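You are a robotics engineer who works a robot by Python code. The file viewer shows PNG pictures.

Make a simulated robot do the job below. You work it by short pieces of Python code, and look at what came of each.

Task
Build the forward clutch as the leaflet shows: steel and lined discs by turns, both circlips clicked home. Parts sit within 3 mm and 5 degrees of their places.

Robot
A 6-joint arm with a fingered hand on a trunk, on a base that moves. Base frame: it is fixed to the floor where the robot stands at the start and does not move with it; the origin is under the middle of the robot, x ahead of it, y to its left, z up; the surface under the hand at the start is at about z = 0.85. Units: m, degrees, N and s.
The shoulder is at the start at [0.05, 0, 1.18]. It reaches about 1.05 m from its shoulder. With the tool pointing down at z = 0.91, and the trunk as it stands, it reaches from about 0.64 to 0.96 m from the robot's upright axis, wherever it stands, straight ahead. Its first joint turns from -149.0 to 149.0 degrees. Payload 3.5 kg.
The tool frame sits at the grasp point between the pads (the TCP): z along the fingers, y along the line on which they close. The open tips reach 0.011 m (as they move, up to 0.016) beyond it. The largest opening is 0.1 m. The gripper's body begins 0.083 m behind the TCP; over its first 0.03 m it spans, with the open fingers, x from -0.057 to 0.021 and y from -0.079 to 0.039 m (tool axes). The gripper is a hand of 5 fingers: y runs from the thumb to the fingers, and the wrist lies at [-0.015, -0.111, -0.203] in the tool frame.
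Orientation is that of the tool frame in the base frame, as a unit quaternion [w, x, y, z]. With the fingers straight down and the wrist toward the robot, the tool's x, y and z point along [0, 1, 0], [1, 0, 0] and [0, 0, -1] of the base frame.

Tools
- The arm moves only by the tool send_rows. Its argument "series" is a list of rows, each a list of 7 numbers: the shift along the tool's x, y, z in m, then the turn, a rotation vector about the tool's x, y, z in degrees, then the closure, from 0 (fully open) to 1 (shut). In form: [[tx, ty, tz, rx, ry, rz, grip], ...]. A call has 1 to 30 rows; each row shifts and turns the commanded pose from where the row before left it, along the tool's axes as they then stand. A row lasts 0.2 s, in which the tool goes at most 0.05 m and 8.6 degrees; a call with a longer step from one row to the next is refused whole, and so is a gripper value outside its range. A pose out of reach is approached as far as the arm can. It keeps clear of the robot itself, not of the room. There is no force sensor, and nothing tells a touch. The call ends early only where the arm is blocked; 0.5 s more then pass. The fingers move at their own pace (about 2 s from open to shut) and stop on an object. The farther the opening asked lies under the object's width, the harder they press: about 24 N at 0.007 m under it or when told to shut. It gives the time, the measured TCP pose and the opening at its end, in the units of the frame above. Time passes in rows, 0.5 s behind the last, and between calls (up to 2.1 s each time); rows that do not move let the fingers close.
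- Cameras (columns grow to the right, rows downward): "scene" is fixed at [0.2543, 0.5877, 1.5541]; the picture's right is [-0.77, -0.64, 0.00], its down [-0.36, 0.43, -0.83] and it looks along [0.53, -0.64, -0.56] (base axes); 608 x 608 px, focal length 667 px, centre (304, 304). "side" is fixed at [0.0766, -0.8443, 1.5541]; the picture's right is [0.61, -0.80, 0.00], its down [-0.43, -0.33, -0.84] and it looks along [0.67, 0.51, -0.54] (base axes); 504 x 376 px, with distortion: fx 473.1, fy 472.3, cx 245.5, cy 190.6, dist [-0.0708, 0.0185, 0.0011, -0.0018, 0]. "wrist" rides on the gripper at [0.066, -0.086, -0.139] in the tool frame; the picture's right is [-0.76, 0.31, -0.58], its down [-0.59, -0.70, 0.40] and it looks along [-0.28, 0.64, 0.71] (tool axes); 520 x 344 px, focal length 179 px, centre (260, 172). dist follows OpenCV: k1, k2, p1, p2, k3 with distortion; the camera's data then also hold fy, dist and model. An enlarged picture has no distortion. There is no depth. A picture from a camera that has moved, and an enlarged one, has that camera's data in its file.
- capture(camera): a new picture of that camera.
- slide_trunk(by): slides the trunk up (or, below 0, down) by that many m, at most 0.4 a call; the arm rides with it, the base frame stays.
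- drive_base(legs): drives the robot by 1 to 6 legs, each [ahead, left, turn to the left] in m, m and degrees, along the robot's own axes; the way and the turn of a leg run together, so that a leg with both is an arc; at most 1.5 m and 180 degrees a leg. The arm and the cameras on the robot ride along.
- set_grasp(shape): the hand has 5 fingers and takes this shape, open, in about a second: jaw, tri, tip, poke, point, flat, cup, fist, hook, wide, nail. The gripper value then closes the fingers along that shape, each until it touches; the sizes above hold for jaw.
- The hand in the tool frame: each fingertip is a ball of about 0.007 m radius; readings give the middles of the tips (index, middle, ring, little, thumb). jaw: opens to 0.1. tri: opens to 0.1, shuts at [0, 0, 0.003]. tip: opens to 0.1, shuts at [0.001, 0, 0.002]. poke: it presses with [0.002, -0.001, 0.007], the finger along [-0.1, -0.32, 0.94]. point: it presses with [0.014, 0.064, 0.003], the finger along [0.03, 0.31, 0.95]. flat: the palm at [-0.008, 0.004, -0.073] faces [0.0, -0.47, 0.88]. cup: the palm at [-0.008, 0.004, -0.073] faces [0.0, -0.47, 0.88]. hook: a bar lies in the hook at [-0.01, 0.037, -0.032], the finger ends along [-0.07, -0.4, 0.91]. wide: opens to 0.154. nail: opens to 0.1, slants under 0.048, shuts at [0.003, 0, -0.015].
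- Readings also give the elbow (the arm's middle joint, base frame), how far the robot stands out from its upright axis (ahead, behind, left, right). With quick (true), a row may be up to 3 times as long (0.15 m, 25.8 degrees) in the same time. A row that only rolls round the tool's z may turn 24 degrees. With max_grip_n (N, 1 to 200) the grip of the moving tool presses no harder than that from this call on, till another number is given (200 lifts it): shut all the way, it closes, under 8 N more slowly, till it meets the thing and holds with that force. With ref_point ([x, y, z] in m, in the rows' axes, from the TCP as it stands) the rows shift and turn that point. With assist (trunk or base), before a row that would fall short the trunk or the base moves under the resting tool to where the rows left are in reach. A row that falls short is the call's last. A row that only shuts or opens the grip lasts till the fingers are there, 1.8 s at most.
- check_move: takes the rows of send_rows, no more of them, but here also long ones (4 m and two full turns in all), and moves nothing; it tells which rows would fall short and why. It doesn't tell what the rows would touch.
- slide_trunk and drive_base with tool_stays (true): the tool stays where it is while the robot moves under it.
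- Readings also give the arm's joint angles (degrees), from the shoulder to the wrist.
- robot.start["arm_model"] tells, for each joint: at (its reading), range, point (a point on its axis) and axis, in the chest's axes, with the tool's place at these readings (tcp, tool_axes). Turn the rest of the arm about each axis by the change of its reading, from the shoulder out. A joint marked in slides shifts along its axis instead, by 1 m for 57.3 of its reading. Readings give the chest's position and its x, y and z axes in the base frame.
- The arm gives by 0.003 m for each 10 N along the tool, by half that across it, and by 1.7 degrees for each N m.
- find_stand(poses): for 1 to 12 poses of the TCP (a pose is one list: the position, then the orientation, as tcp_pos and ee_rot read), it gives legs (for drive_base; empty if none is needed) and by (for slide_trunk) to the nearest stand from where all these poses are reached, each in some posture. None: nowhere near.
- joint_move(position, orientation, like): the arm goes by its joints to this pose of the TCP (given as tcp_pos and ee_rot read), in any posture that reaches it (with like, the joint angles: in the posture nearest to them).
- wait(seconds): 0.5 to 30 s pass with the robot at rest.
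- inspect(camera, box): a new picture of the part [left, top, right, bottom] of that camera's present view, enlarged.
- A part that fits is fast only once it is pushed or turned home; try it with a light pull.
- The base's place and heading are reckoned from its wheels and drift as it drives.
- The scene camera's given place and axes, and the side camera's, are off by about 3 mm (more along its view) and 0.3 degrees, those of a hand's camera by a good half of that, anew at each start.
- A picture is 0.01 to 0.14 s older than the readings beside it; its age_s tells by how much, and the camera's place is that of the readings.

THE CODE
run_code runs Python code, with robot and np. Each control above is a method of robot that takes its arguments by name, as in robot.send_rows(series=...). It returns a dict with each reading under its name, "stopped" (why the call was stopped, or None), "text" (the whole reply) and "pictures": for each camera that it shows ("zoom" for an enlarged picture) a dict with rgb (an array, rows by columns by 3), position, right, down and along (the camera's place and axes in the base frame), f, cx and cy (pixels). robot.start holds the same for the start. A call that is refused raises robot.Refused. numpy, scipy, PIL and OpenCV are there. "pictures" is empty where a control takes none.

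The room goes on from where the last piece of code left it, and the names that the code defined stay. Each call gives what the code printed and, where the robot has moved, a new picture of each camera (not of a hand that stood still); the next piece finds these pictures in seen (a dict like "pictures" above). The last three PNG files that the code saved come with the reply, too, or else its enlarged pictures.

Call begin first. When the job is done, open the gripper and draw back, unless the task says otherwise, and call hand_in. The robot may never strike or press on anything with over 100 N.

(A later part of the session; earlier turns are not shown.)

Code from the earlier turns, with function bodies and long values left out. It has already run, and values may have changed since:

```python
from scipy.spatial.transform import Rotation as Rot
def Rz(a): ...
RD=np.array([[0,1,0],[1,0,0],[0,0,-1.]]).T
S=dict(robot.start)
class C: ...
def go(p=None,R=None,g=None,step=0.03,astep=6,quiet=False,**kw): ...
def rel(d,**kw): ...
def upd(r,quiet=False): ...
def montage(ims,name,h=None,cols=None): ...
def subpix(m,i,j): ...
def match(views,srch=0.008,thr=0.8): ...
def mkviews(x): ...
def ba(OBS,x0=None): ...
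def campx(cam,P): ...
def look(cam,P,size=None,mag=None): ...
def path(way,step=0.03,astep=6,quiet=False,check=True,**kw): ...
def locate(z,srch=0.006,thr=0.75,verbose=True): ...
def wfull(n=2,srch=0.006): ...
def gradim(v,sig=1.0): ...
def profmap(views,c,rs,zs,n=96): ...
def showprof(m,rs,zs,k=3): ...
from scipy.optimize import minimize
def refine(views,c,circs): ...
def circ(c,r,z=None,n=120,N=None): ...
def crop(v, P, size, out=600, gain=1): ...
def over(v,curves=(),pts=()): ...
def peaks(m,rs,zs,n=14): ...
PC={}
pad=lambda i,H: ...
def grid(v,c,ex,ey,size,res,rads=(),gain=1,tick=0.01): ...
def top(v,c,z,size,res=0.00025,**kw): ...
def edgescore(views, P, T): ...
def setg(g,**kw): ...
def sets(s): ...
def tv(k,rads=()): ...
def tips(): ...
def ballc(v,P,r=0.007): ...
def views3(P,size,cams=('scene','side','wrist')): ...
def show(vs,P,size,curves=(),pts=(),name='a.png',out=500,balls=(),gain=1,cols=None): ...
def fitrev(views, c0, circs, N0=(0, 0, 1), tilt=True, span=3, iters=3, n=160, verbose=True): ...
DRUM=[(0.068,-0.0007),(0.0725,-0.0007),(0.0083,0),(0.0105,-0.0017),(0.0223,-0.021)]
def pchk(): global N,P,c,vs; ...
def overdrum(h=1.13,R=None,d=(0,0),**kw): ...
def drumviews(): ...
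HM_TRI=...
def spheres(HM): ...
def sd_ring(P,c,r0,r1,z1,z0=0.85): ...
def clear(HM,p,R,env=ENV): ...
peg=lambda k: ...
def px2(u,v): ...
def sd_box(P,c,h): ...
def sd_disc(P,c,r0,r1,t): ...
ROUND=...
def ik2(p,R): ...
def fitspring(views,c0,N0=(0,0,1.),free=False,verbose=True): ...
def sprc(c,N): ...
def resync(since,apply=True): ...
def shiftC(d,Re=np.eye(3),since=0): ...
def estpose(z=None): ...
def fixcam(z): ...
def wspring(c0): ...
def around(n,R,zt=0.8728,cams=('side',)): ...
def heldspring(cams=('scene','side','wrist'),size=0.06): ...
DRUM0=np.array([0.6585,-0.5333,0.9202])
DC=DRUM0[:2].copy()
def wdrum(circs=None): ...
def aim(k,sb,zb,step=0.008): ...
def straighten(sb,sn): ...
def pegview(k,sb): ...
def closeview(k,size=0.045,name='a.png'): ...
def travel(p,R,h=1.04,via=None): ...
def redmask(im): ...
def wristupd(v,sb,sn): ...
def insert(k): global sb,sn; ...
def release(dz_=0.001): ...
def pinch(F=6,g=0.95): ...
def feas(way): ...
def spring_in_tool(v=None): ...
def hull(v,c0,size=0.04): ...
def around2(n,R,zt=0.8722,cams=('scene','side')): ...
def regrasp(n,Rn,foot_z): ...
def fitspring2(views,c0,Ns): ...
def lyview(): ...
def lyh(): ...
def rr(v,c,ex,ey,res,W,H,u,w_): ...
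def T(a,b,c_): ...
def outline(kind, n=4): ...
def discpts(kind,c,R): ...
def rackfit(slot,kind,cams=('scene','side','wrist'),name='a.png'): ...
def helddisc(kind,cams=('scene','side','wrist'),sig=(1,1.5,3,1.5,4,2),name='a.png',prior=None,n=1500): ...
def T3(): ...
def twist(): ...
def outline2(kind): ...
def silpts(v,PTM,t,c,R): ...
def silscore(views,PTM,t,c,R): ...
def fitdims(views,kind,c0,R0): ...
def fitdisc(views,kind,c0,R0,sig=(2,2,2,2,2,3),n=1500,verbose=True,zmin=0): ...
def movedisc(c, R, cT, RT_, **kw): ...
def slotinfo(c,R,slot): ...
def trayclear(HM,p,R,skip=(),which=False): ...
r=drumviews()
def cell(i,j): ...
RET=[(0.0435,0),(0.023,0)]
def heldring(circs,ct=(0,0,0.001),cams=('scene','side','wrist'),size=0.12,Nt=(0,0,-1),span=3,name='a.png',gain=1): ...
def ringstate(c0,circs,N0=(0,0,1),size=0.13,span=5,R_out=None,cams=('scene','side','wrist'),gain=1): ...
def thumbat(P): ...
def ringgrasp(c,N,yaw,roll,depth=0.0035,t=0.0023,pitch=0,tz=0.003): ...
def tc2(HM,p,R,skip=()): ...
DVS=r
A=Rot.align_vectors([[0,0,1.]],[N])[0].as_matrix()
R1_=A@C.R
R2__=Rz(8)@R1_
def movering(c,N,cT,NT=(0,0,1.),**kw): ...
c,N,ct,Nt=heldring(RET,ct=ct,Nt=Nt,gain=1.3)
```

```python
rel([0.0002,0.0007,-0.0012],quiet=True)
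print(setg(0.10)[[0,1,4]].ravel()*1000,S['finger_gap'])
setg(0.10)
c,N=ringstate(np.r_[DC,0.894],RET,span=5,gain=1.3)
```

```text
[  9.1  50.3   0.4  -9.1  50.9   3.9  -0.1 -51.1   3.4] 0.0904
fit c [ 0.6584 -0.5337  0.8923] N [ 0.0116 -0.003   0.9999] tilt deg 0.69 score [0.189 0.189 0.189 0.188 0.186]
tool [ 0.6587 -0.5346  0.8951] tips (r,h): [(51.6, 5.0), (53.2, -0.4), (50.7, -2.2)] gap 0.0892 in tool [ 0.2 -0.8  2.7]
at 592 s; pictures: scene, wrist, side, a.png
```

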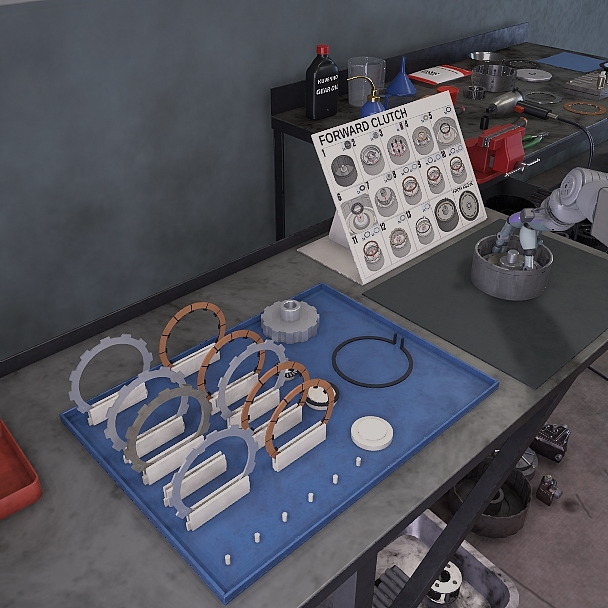

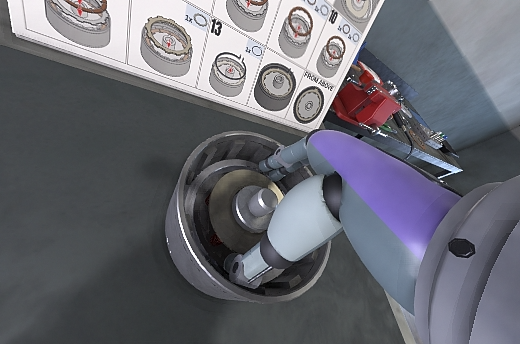

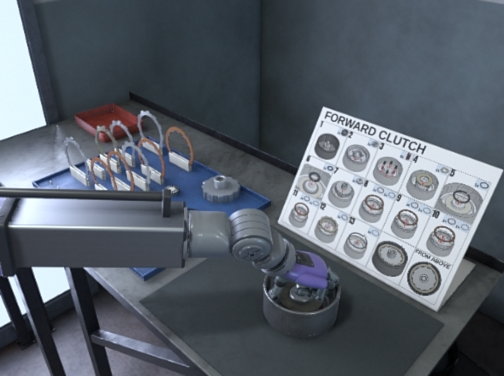

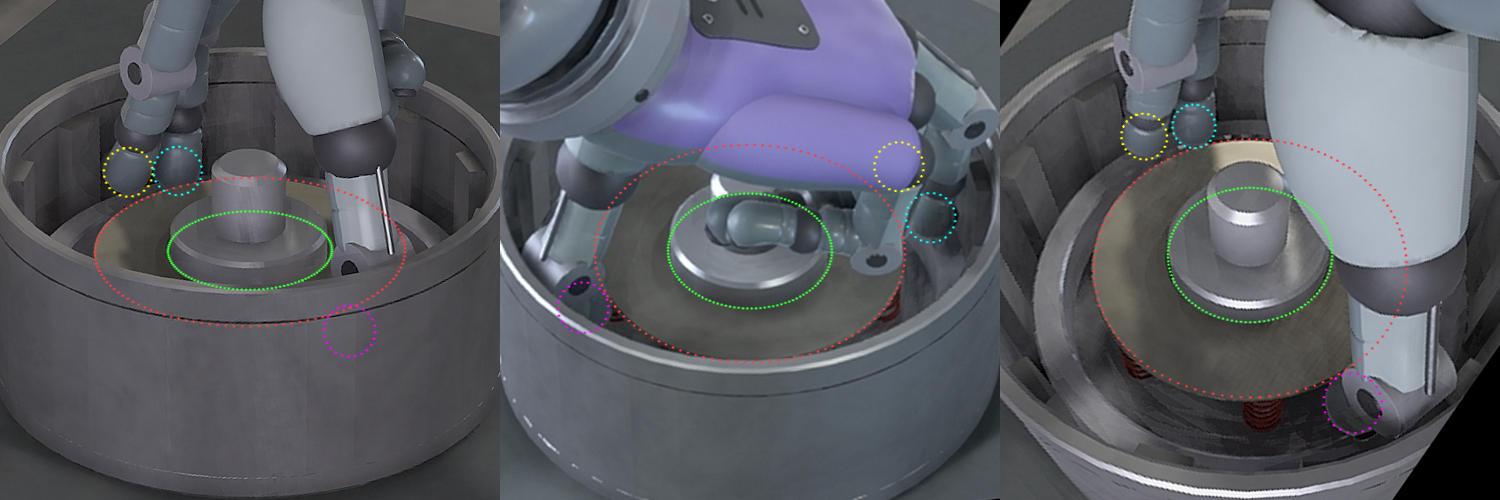

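```python
rel([-0.0005,0.0004,0.008],step=0.002,quiet=True)
rel([0,0,0.06],step=0.012,quiet=True)
vs=views3(np.r_[DC,0.8923],0.15)
c,N=fitrev(vs,np.r_[DC,0.8923],RET,span=2)
fitrev(vs,DRUM0,DRUM,tilt=False,span=1.5);print(DRUM0)
show(vs,c,0.16,[circ(c,0.0435,N=N)],name='b.png',gain=1.3)
ROUND['retainer']=[(-1,0.033,0.865),(-1,0.021,0.868)]
HM_M=[[(10,27,-80,9),(9,42,-38,9),(9,39,-13,7.5),(9,35,3.5,7)],[(-15,28,-80,9),(-13,50,-38,9),(-10,41,-12,7.5),(-9,35,4,7)],HM_TRI[2],HM_TRI[3],[(0,-28,-100,15),(0,-38,-70,16),(0,-45,-49,11),(0,-45,-17,10),(0,-37,3,7)]]
for yaw in (20,10,0,-7,-20,-30,-45,-60,-80,-97,-110):
    p,R=ringgrasp(np.r_[PC['circlip'],0.867],np.array([0,0,1.]),yaw,0)
    print(yaw,ik2(p,R),tc2(HM_M,p,R),trayclear(HM_M,p+[0,0,0.003],R,skip=('circlip',),which=True))
```

```text
fit c [ 0.6592 -0.5339  0.8919] N [ 0.0138 -0.005   0.9999] tilt deg 0.84 score [0.22 0.22 0.22 0.22 0.22]
fit c [ 0.6585 -0.5334  0.9202] N [0. 0. 1.] tilt deg 0.0 score [0.259 0.259 0.259 0.259 0.259]
[ 0.6585 -0.5333  0.9202]
20 ([8, 79, 0, 6, 22, -48, -38], 0.0) ('S2', np.float64(0.1)) ('S2', -0.5)
10 ([6, 79, 0, 6, 14, -44, -23], 0.0) ('S2', np.float64(4.4)) ('floor', 3.3)
0 ([4, 79, 0, 6, 4, -42, -6], 0.0) ('S2', np.float64(10.0)) ('floor', 3.3)
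-7 ([3, 79, 0, 5, -4, -42, 6], 0.0) ('S2', np.float64(14.2)) ('floor', 3.3)
-20 ([0, 79, 0, 6, -17, -45, 28], 0.0) ('L1', np.float64(16.8)) ('floor', 3.3)
-30 ([-2, 79, 0, 6, -25, -49, 43], 0.0) ('L1', np.float64(12.4)) ('floor', 3.3)
-45 ([-4, 79, 0, 7, -33, -58, 62], 0.0) ('L1', np.float64(0.1)) ('L1', 2.4)
-60 ([-6, 80, 0, 8, -37, -67, 77], 0.0) ('L1', np.float64(-6.0)) ('L1', -3.7)
-80 ([-7, 80, 0, 10, -38, -81, 94], 0.0) ('L2', np.float64(-14.7)) ('L2', -14.2)
-97 ([-7, 81, 0, 12, -36, -91, 107], 0.0) ('L2', np.float64(-7.9)) ('L2', -7.9)
-110 ([-7, 81, 0, 13, -33, -98, 117], 0.0) ('L2', np.float64(-9.2)) ('L2', -8.4)
at 595 s; pictures: scene, wrist, side, b.png
```

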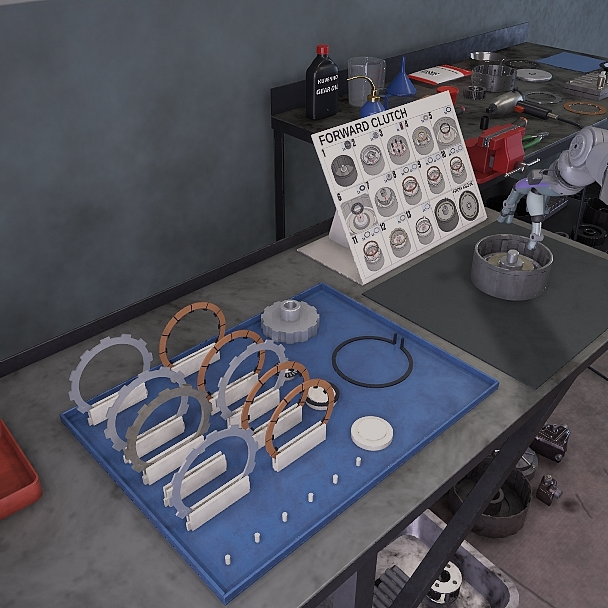

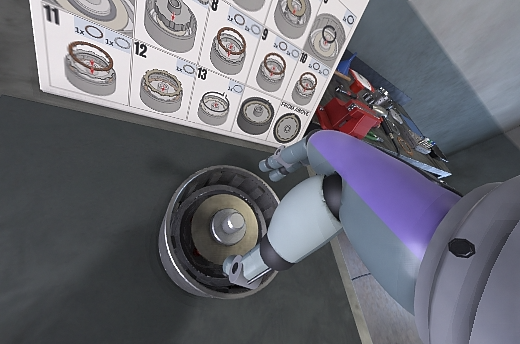

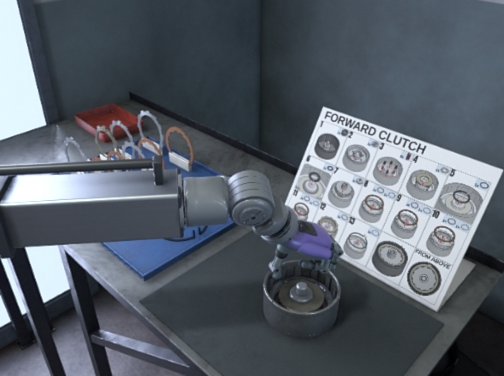

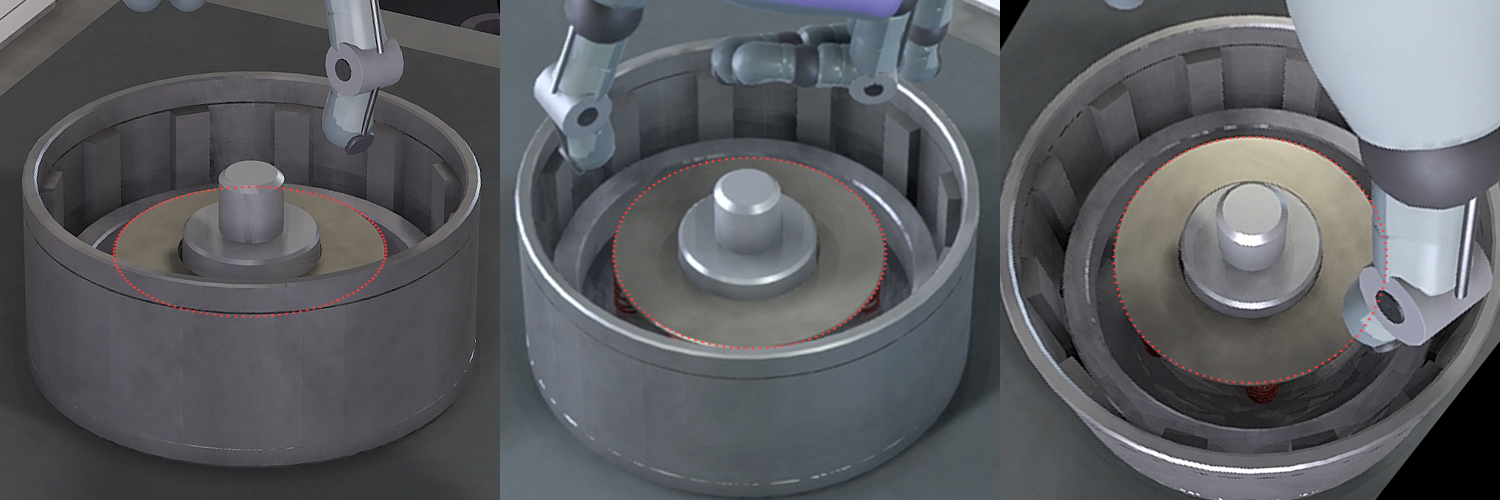

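```python
setg(0.3,max_grip_n=2.5)
RR=Rz(-7)@RD
travel(np.r_[PC['circlip']+[0.01,-0.045],0.93],RR,h=1.0)
c0=np.r_[PC['circlip'],0.867]
vs=views3(c0,0.08)
rs=np.arange(0.015,0.04,0.0002);zs=np.arange(0.853,0.875,0.0002)
SC=[(0.0295,0),(0.0225,0)]
c,N=fitrev(vs,c0,SC,tilt=False)
m=profmap(vs,c,rs,zs);print(peaks(m,rs,zs))
show(vs,c,0.085,[circ(c,0.0295),circ(c,0.0225)],gain=1.6)
montage([top(v,c,c[2],0.08,res=0.00016,rads=(0.0225,0.0295),gain=1.6) for v in vs],'b.png')
```

```text
fit c [ 0.7273 -0.0272  0.8667] N [0. 0. 1.] tilt deg 0.0 score [0.209 0.209 0.209 0.209 0.209]
(21.8,867.8:0.25) (29.0,866.6:0.21) (29.2,866.0:0.21) (28.8,867.6:0.21) (21.6,863.0:0.19) (28.4,864.8:0.19) (22.0,861.4:0.18) (20.8,859.6:0.17) (22.8,870.6:0.16) (25.4,855.6:0.16) (26.6,856.6:0.16) (23.2,861.0:0.16) (23.4,860.2:0.16) (31.6,860.8:0.15)
at 602 s; pictures: scene, wrist, side, a.png, b.png
```

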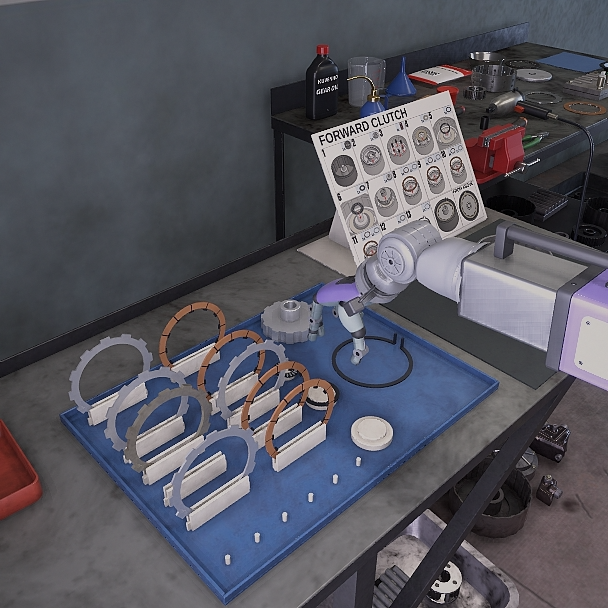

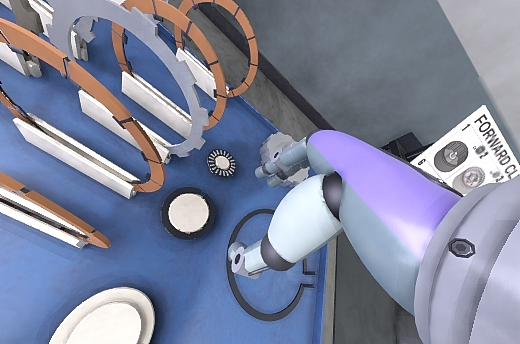

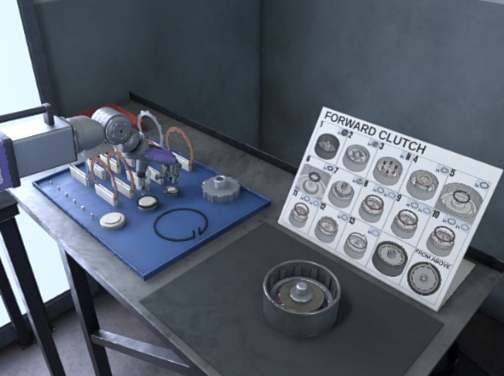

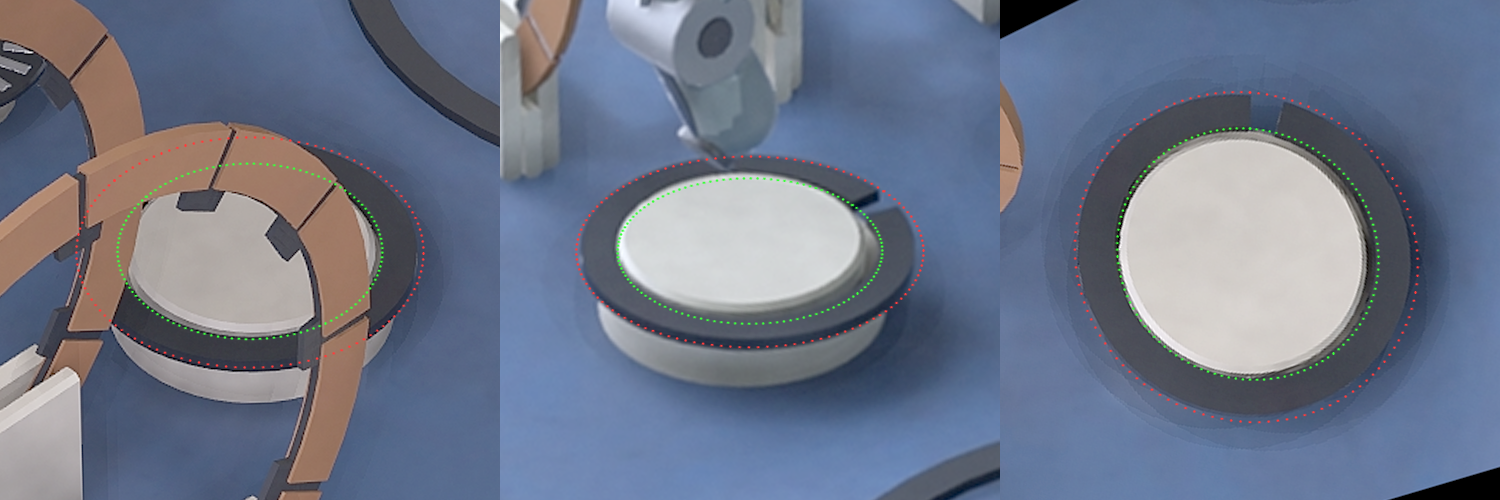

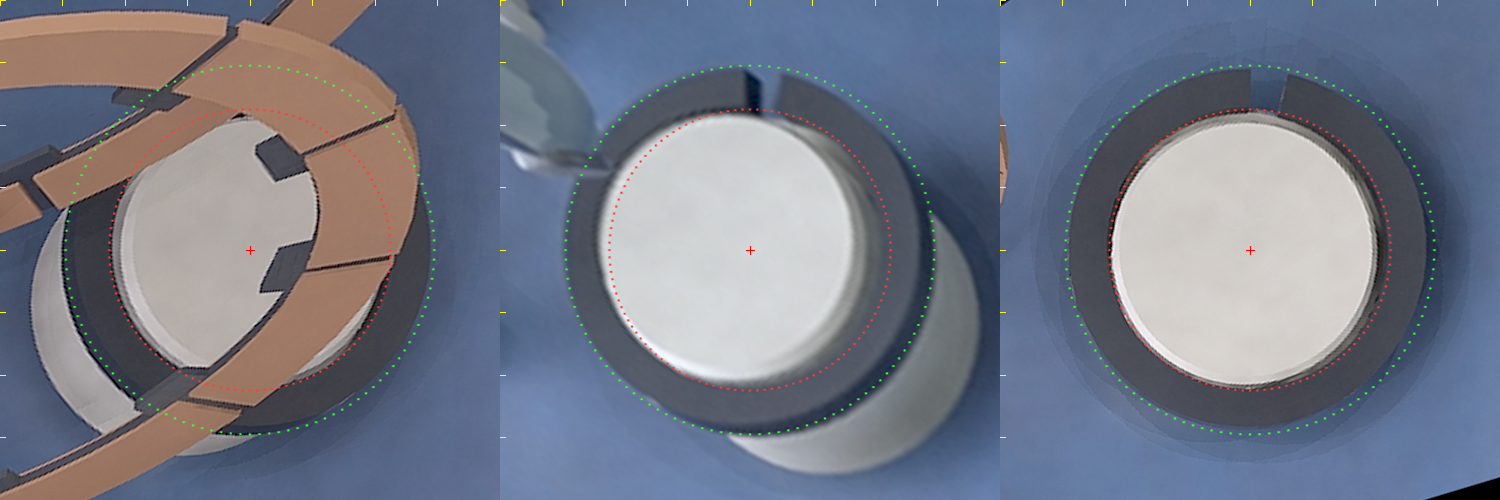

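```python
SC=[(0.0287,0),(0.0217,0)]
cS,N=fitrev(vs,c,SC,tilt=False,span=2)
setg(0.34,max_grip_n=2)
RR=Rz(-6)@RD
t0=S['t']
p,R=ringgrasp(cS,np.array([0,0,1.]),-6,0,depth=0.003,t=0.0025,tz=0.0035);p=p+RR[:,1]*0.0004
go(p+[0,0,0.04],R,step=0.015,quiet=True)
go(p+[0,0,0.012],R,step=0.01,quiet=True)
pe,Re=estpose();print((pe-C.p)*1000)
resync(t0-8)
go(p,R,step=0.004)
c,N=ringstate(cS,SC,size=0.1,span=1,gain=1.3)
```

```text
fit c [ 0.7272 -0.0266  0.8677] N [0. 0. 1.] tilt deg 0.0 score [0.247 0.247 0.247 0.247 0.247]
[-1.0074 -0.2226  0.1283]
resync n 5 [-0.84 -0.12 -0.73 -0.09  0.07 -0.13] rms mm 1.03
t 606.0 p [ 0.7272 -0.0256  0.8678] err mm [-0.4  1.1  0.9] rot err [-0.01 -0.16  0.09] gap 0.0662 q [3.0, 79.1, 0.0, 5.4, -2.5, -42.0, 4.2] 
fit c [ 0.7266 -0.0272  0.8677] N [-0.0101  0.0011  0.9999] tilt deg 0.58 score [0.228 0.228 0.228 0.228 0.228]
tool [ 0.7272 -0.0264  0.8674] tips (r,h): [(41.6, -4.7), (41.4, -3.7), (40.2, -2.2)] gap 0.0662 in tool [-0.8 -0.5 -0.2]
at 606 s; pictures: scene, wrist, side, a.png
```

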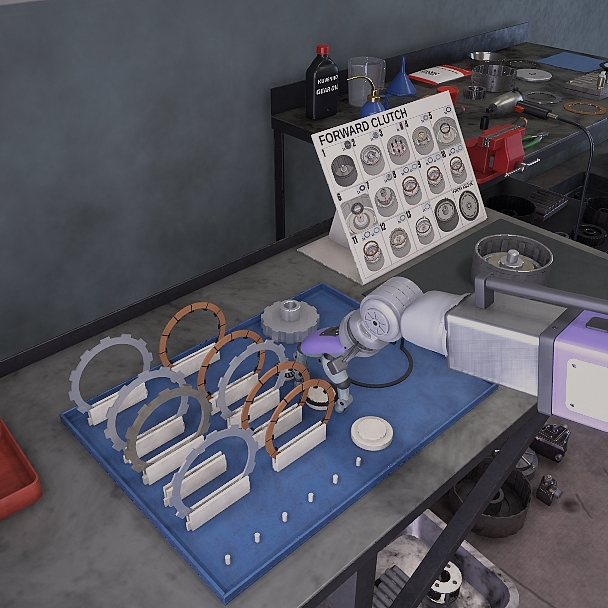

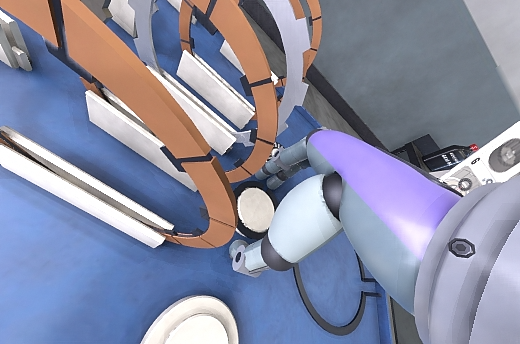

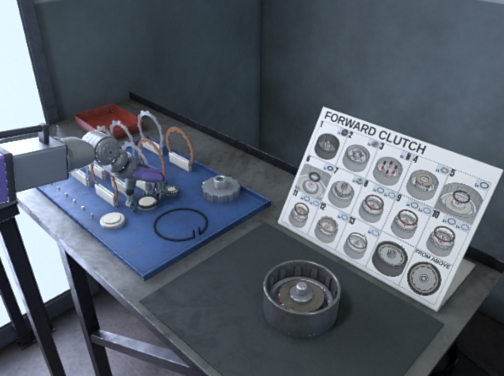

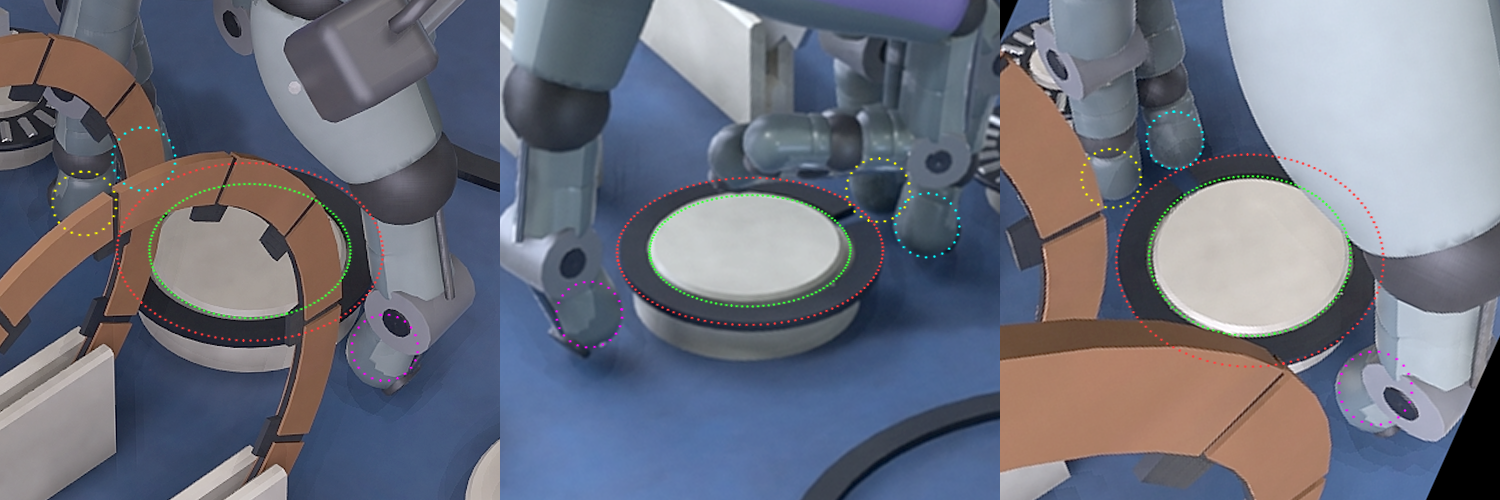

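```python
rel([-0.0002,-0.0005,-0.0009],quiet=True)
for i in range(2): print(setg(0.5,max_grip_n=2)[[0,1,4]].ravel()*1000,S['finger_gap'],S['t'])
rel([0,0,0.008],step=0.002)
c,N=ringstate(cS+[0,0,0.007],SC,size=0.1,span=4,gain=1.3)
print(np.array(S['fingertips'])[[0,1,4]].ravel()*1000)
```

```text
[  8.2  31.4   3.7  -9.3  32.3   3.7  -0.5 -37.    2.4] 0.0512 607.9
[  8.9  32.5   3.3  -9.3  32.3   3.7  -0.5 -37.    2.4] 0.0509 608.2
t 609.3 p [ 0.7272 -0.0264  0.8739] err mm [-0.2  0.8 -0.1] rot err [-0.01 -0.16  0.09] gap 0.0509 q [3.1, 79.7, 0.0, 5.4, -2.5, -42.7, 4.1] 
fit c [ 0.7261 -0.0275  0.8735] N [-0.0375  0.015   0.9992] tilt deg 2.31 score [0.229 0.226 0.226 0.226 0.225]
tool [ 0.7273 -0.0268  0.8741] tips (r,h): [(34.9, -3.8), (34.3, -4.4), (35.9, -0.4)] gap 0.0509 in tool [-0.9 -1.1  0.6]
[  8.9  32.5   3.3  -9.3  32.3   3.7  -0.5 -37.    2.4]
at 609 s; pictures: scene, wrist, side, a.png
```

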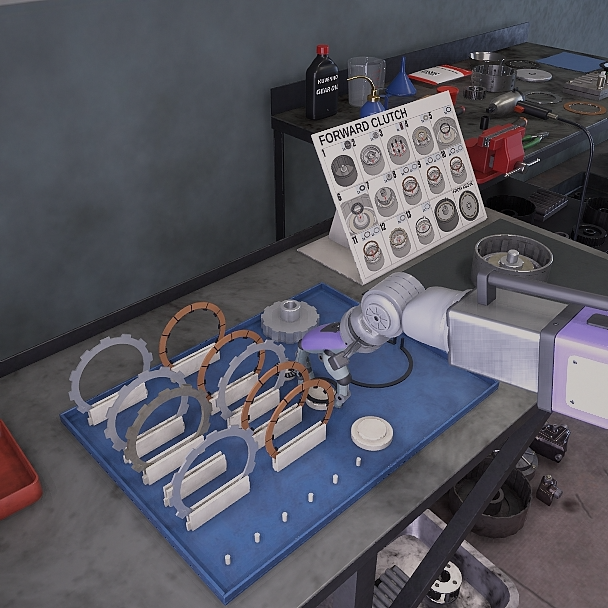

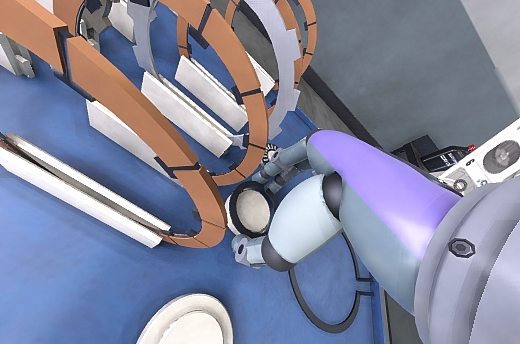

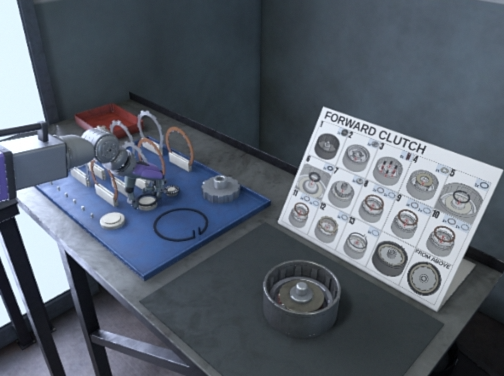

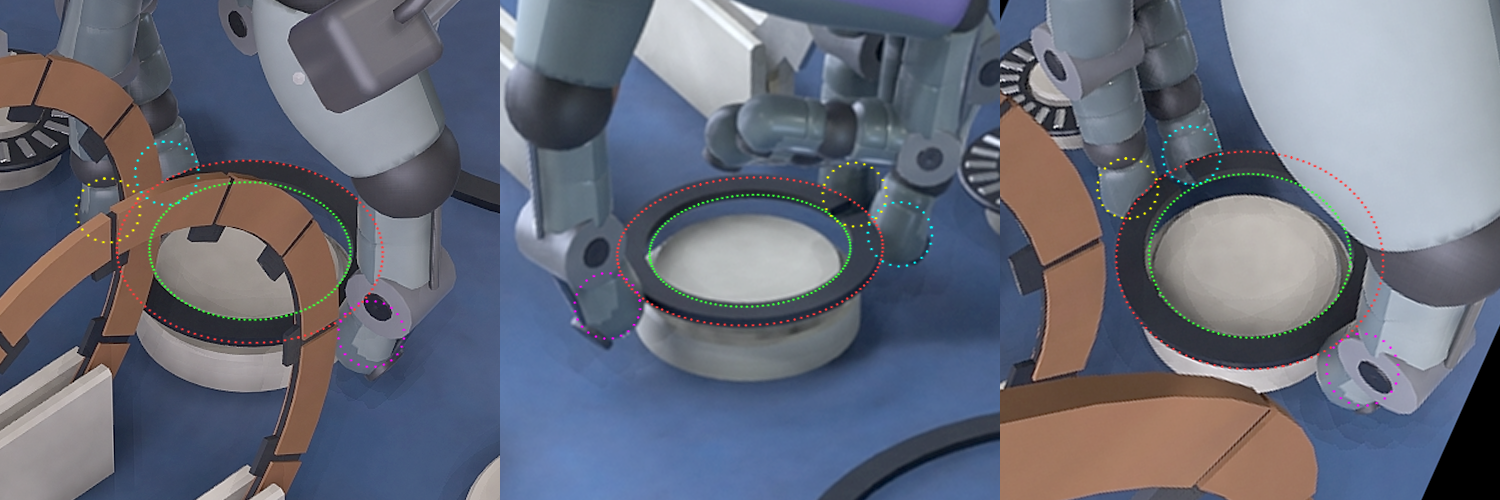

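```python
upd(robot.wait(seconds=2),True)
c,N=ringstate(c,SC,N0=N,size=0.1,span=3,gain=1.3)
print(np.array(S['fingertips'])[[0,1,4]].ravel()*1000)
```

```text
fit c [ 0.7265 -0.0273  0.8735] N [-0.0375  0.0226  0.999 ] tilt deg 2.51 score [0.228 0.228 0.226 0.226 0.226]
tool [ 0.7273 -0.0268  0.8741] tips (r,h): [(34.6, -3.8), (34.1, -4.5), (36.2, -0.4)] gap 0.0509 in tool [-0.6 -0.8  0.6]
[  8.9  32.5   3.3  -9.3  32.3   3.7  -0.5 -37.    2.4]
at 611 s; pictures: scene, wrist, side, a.png
```

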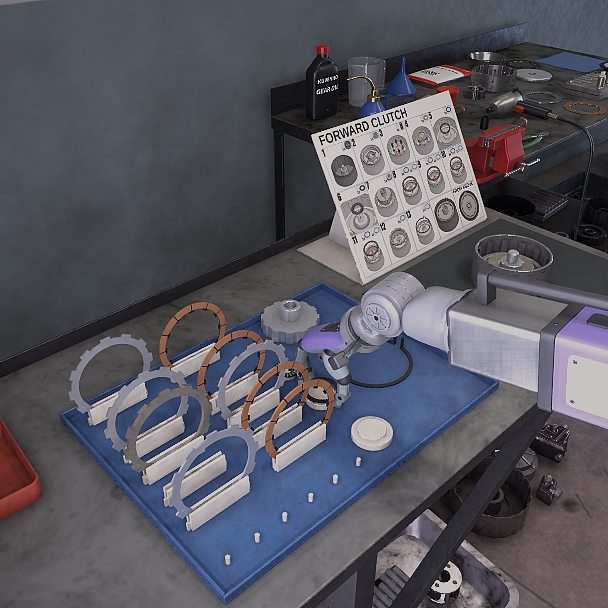

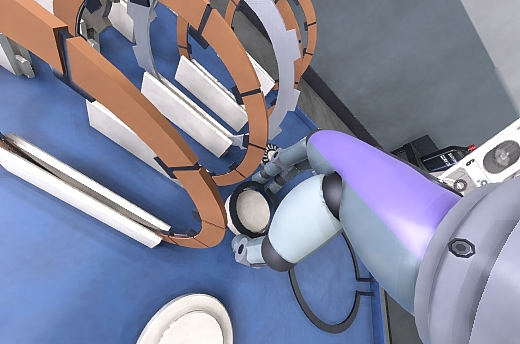

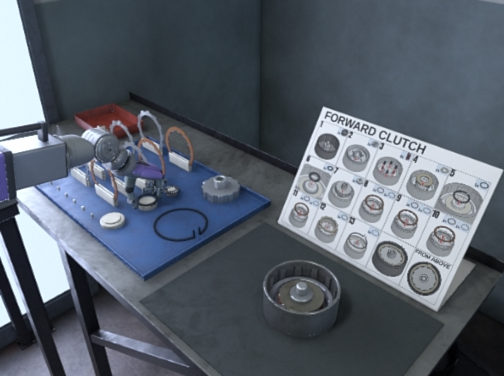

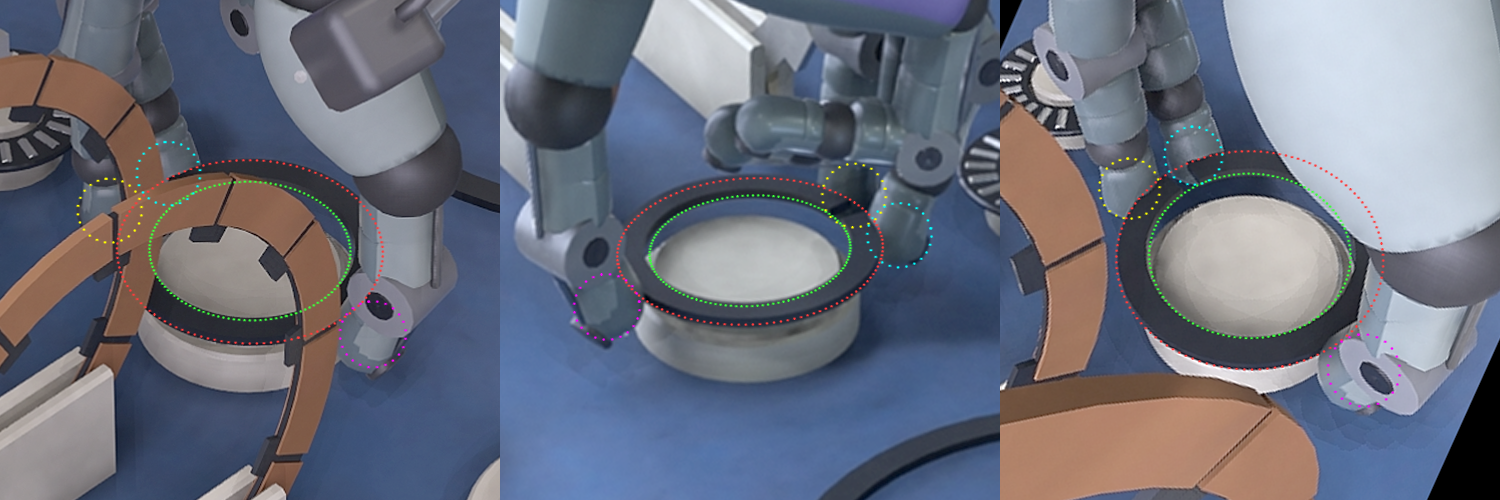

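```python
A=Rot.align_vectors([[0,0,1.]],[N])[0].as_matrix()
pe,Re=estpose();ct=Re.T@(c-pe);Nt=Re.T@N
R1_=A@C.R;R2__=Rz(-24)@R1_
t0=S['t']
path([(np.array([0.727,-0.032,0.895]),R1_,C.g),(np.array([0.715,-0.12,0.94]),R1_,C.g),(np.array([0.68,-0.35,0.945]),R2__,C.g),(np.r_[DC,0.94],R2__,C.g)],step=0.02,astep=3)
c,N,ct,Nt=heldring(SC,ct=ct,Nt=Nt,size=0.1,gain=1.3)
```

```text
t 618.2 p [ 0.6594 -0.5341  0.9399] err mm [ 0.9 -0.8 -0.1] rot err [ 0.17 -0.03  0.25] gap 0.0504 q [44.3, 87.4, 0.0, 13.4, 11.3, -54.2, -18.0] 
fit c [ 0.6584 -0.5334  0.9393] N [ 0.0101 -0.0473  0.9988] tilt deg 2.77 score [0.223 0.223 0.223 0.223 0.223]
in tool [-0.4 -0.6  0.8] [-0.016 -0.009 -1.   ] tips [  8.9  32.5   3.3  -9.3  32.3   3.7  -0.5 -37.    2.4] gap 0.0504
at 618 s; pictures: scene, wrist, side, a.png
```

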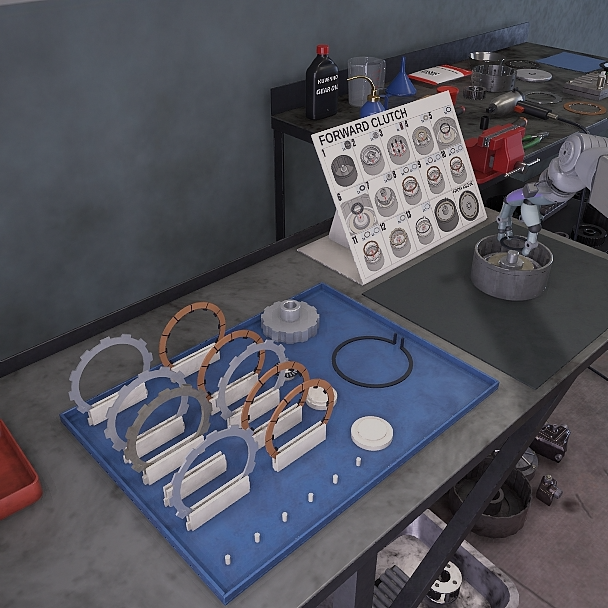

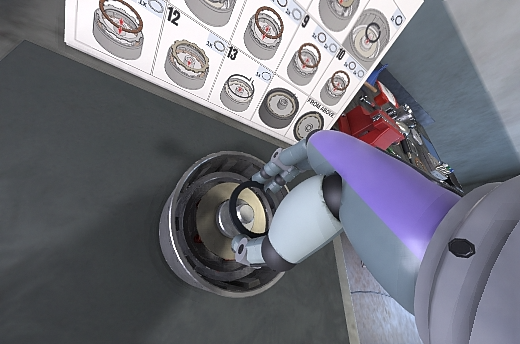

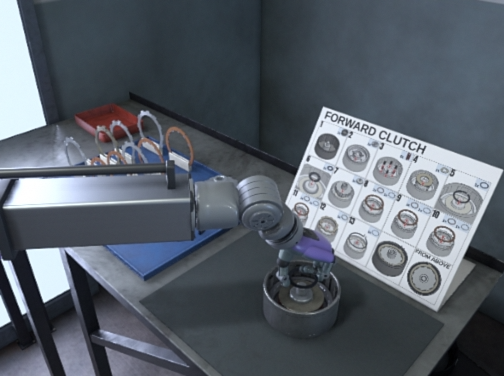

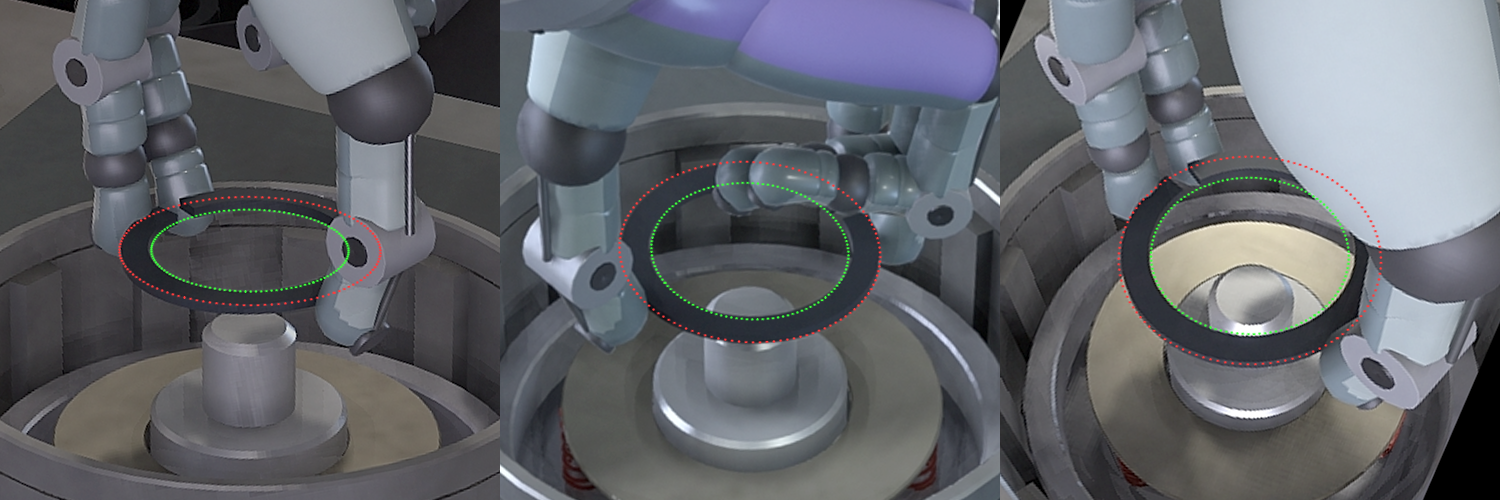

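```python
def ringPTM(ro,ri,n=120):
    th=np.arange(n)*2*np.pi/n;e=np.stack([np.cos(th),np.sin(th),0*th],-1);t=np.stack([-np.sin(th),np.cos(th),0*th],-1)
    return np.vstack([e*ro,e*ri]),np.vstack([t,t]),np.vstack([e,-e])
def fitring(views,c0,dims,N0=(0,0,1.),span=3,free=False,verbose=True):
    # c is the mid-plane centre; dims=(ro,ri,t)
    R0=Rot.align_vectors([N0],[[0,0,1.]])[0].as_matrix();rm=dims[0]*1000;PTM=ringPTM(*dims[:2])
    def mk(x): return np.array(c0)+x[:3]*1e-3,R0@Rot.from_rotvec([x[3]/rm,x[4]/rm,0]).as_matrix()
    def f(x): return -silscore(views,PTM,dims[2],*mk(x))
    Xs=np.random.default_rng(0).normal(size=(1000,5))*span/2;Xs[0]=0;sc=np.array([f(x) for x in Xs]);best=[]
    for i in np.argsort(sc)[:8]:
        s=minimize(f,Xs[i],method='Nelder-Mead',options=dict(initial_simplex=Xs[i]+np.vstack([np.zeros(5),np.eye(5)*.7]),xatol=.03,fatol=1e-4));best.append((s.fun,s.x))
    best.sort(key=lambda b:b[0]);x=best[0][1]
    if free:
        def f2(y): return -silscore(views,ringPTM(dims[0]+y[5]*1e-3,dims[1]+y[6]*1e-3),dims[2]+y[7]*1e-3,*mk(y))
        y=np.r_[x,0,0,0]
        for it in range(3): y=minimize(f2,y,method='Nelder-Mead',options=dict(initial_simplex=y+np.vstack([np.zeros(8),np.eye(8)*.4]),xatol=.02,fatol=2e-5)).x
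        print('dims',np.round(np.array(dims)*1000+y[5:],2),-f2(y));x=y[:5]
    c,R=mk(x)
    if verbose: print('ring c',np.round(c,4),'N',np.round(R[:,2],3),'tilt',round(np.degrees(np.arccos(R[2,2])),1),'score',np.round([-b[0] for b in best[:4]],3),'off drum',np.round((c[:2]-DC)*1000,1))
    return c,R[:,2]
def seering(c0,dims,N0=(0,0,1.),size=0.1,span=3,free=False,cams=('scene','side','wrist'),gain=1.3,name='a.png',vs=None):
    vs=vs or views3(np.array(c0),size,cams);c,N=fitring(vs,c0,dims,N0,span,free)
    R=Rot.align_vectors([N],[[0,0,1.]])[0].as_matrix()
    montage([over(crop(v,c,size,500,gain),[silpts(v,ringPTM(*dims[:2],60),dims[2],c,R)[0]]) for v in vs],name)
    return c,N
SCD=(0.0287,0.0217,0.003)
c,N=seering(c-[0,0,0.0015],SCD,N,free=True)
```

```text
dims [28.1  22.2   2.77] 0.24669636306281637
ring c [ 0.6585 -0.5334  0.9392] N [ 0.008 -0.002  1.   ] tilt 0.5 score [0.213 0.213 0.213 0.213] off drum [-0.  -0.1]
at 618 s; pictures: a.png
```

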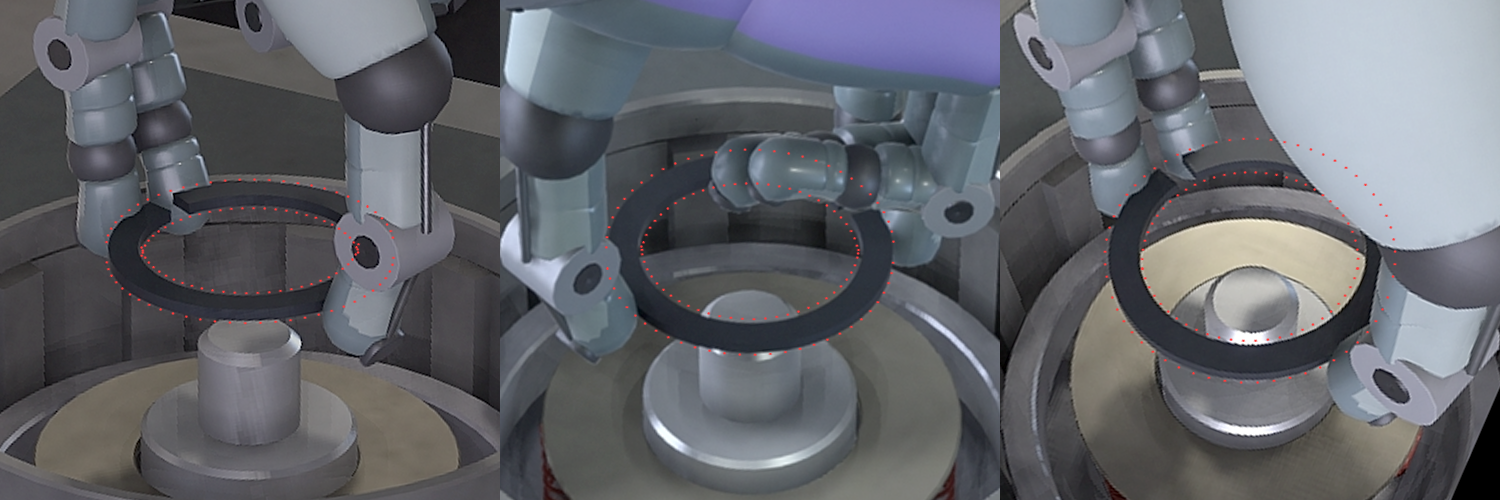

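```python
SCD=(0.0282,0.0222,0.0028)
rel([0,0,-0.02],step=0.01,quiet=True)
rel([0,0,-0.0135],step=0.005)
c,N=seering(c-[0,0,0.0335],SCD,N)
```

```text
t 620.0 p [ 0.6591 -0.5329  0.9065] err mm [0.6 0.4 0. ] rot err [ 0.07 -0.08  0.16] gap 0.0504 q [44.3, 84.7, 0.0, 13.5, 11.7, -51.6, -18.7] 
ring c [ 0.658  -0.5337  0.9061] N [ 0.026 -0.003  1.   ] tilt 1.5 score [0.219 0.219 0.219 0.218] off drum [-0.5 -0.4]
at 620 s; pictures: scene, wrist, side, a.png
```

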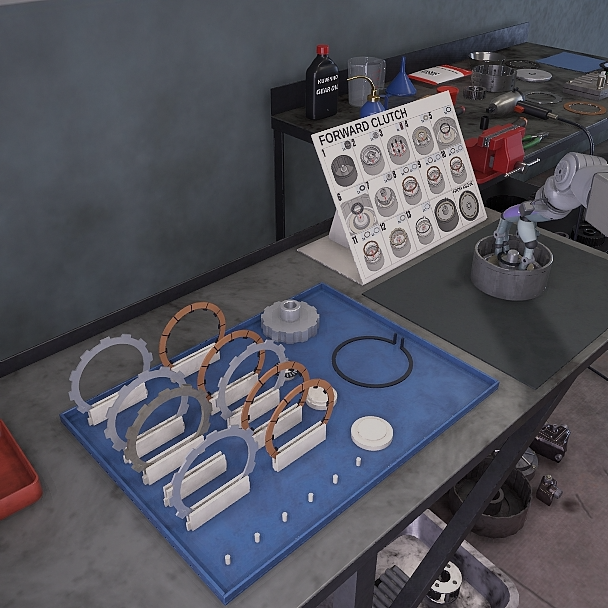

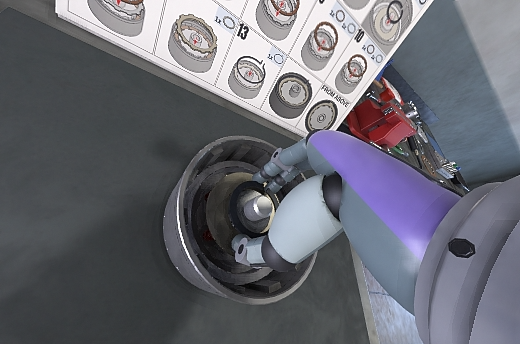

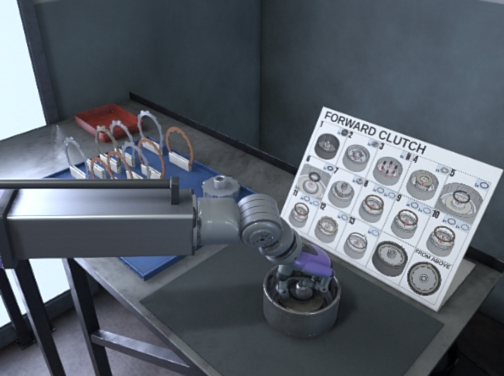

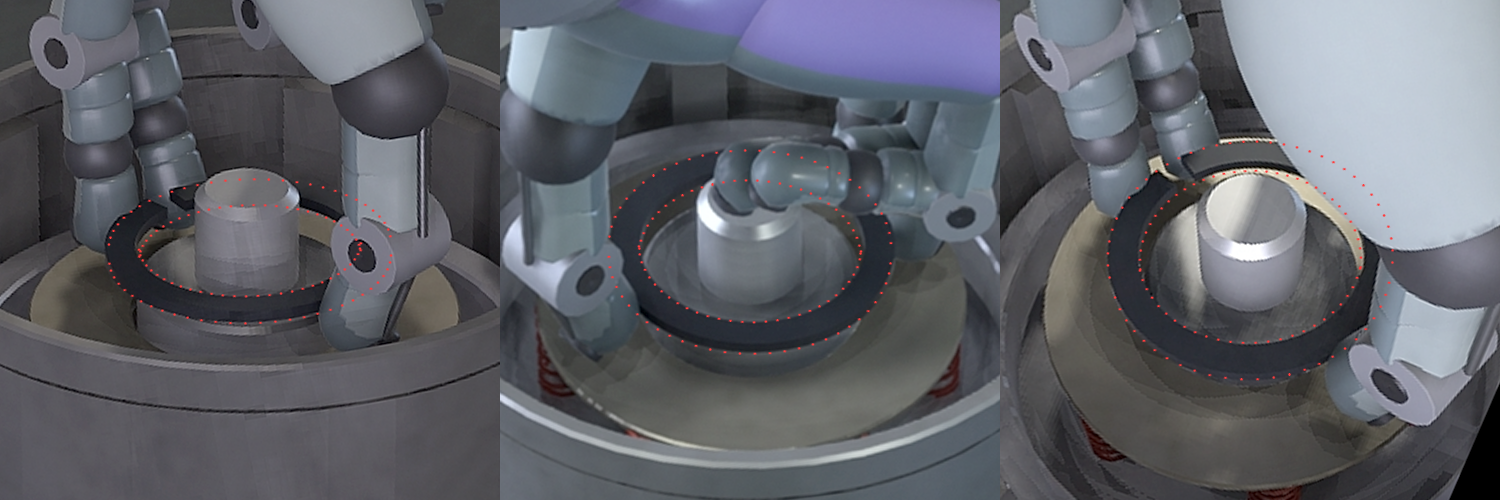

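```python
rel([0.0004,0.0003,-0.0035],step=0.002,quiet=True)
c,N=seering(c+[0.0004,0.0003,-0.0035],SCD,N,name='b.png')
print(setg(0.38)[[0,1,4]].ravel()*1000,S['finger_gap'])
setg(0.38)
c,N=seering(c-[0,0,0.003],SCD,span=6)
```

```text
ring c [ 0.6588 -0.5329  0.9039] N [0.014 0.03  0.999] tilt 1.9 score [0.22 0.22 0.22 0.22] off drum [0.3 0.4]
[  9.1  36.9   4.   -9.8  39.5   2.5   1.1 -41.8   2.9] 0.062
ring c [ 0.658  -0.5337  0.8934] N [-0.008  0.018  1.   ] tilt 1.1 score [0.218 0.197 0.195 0.192] off drum [-0.5 -0.4]
at 623 s; pictures: scene, wrist, side, b.png, a.png
```

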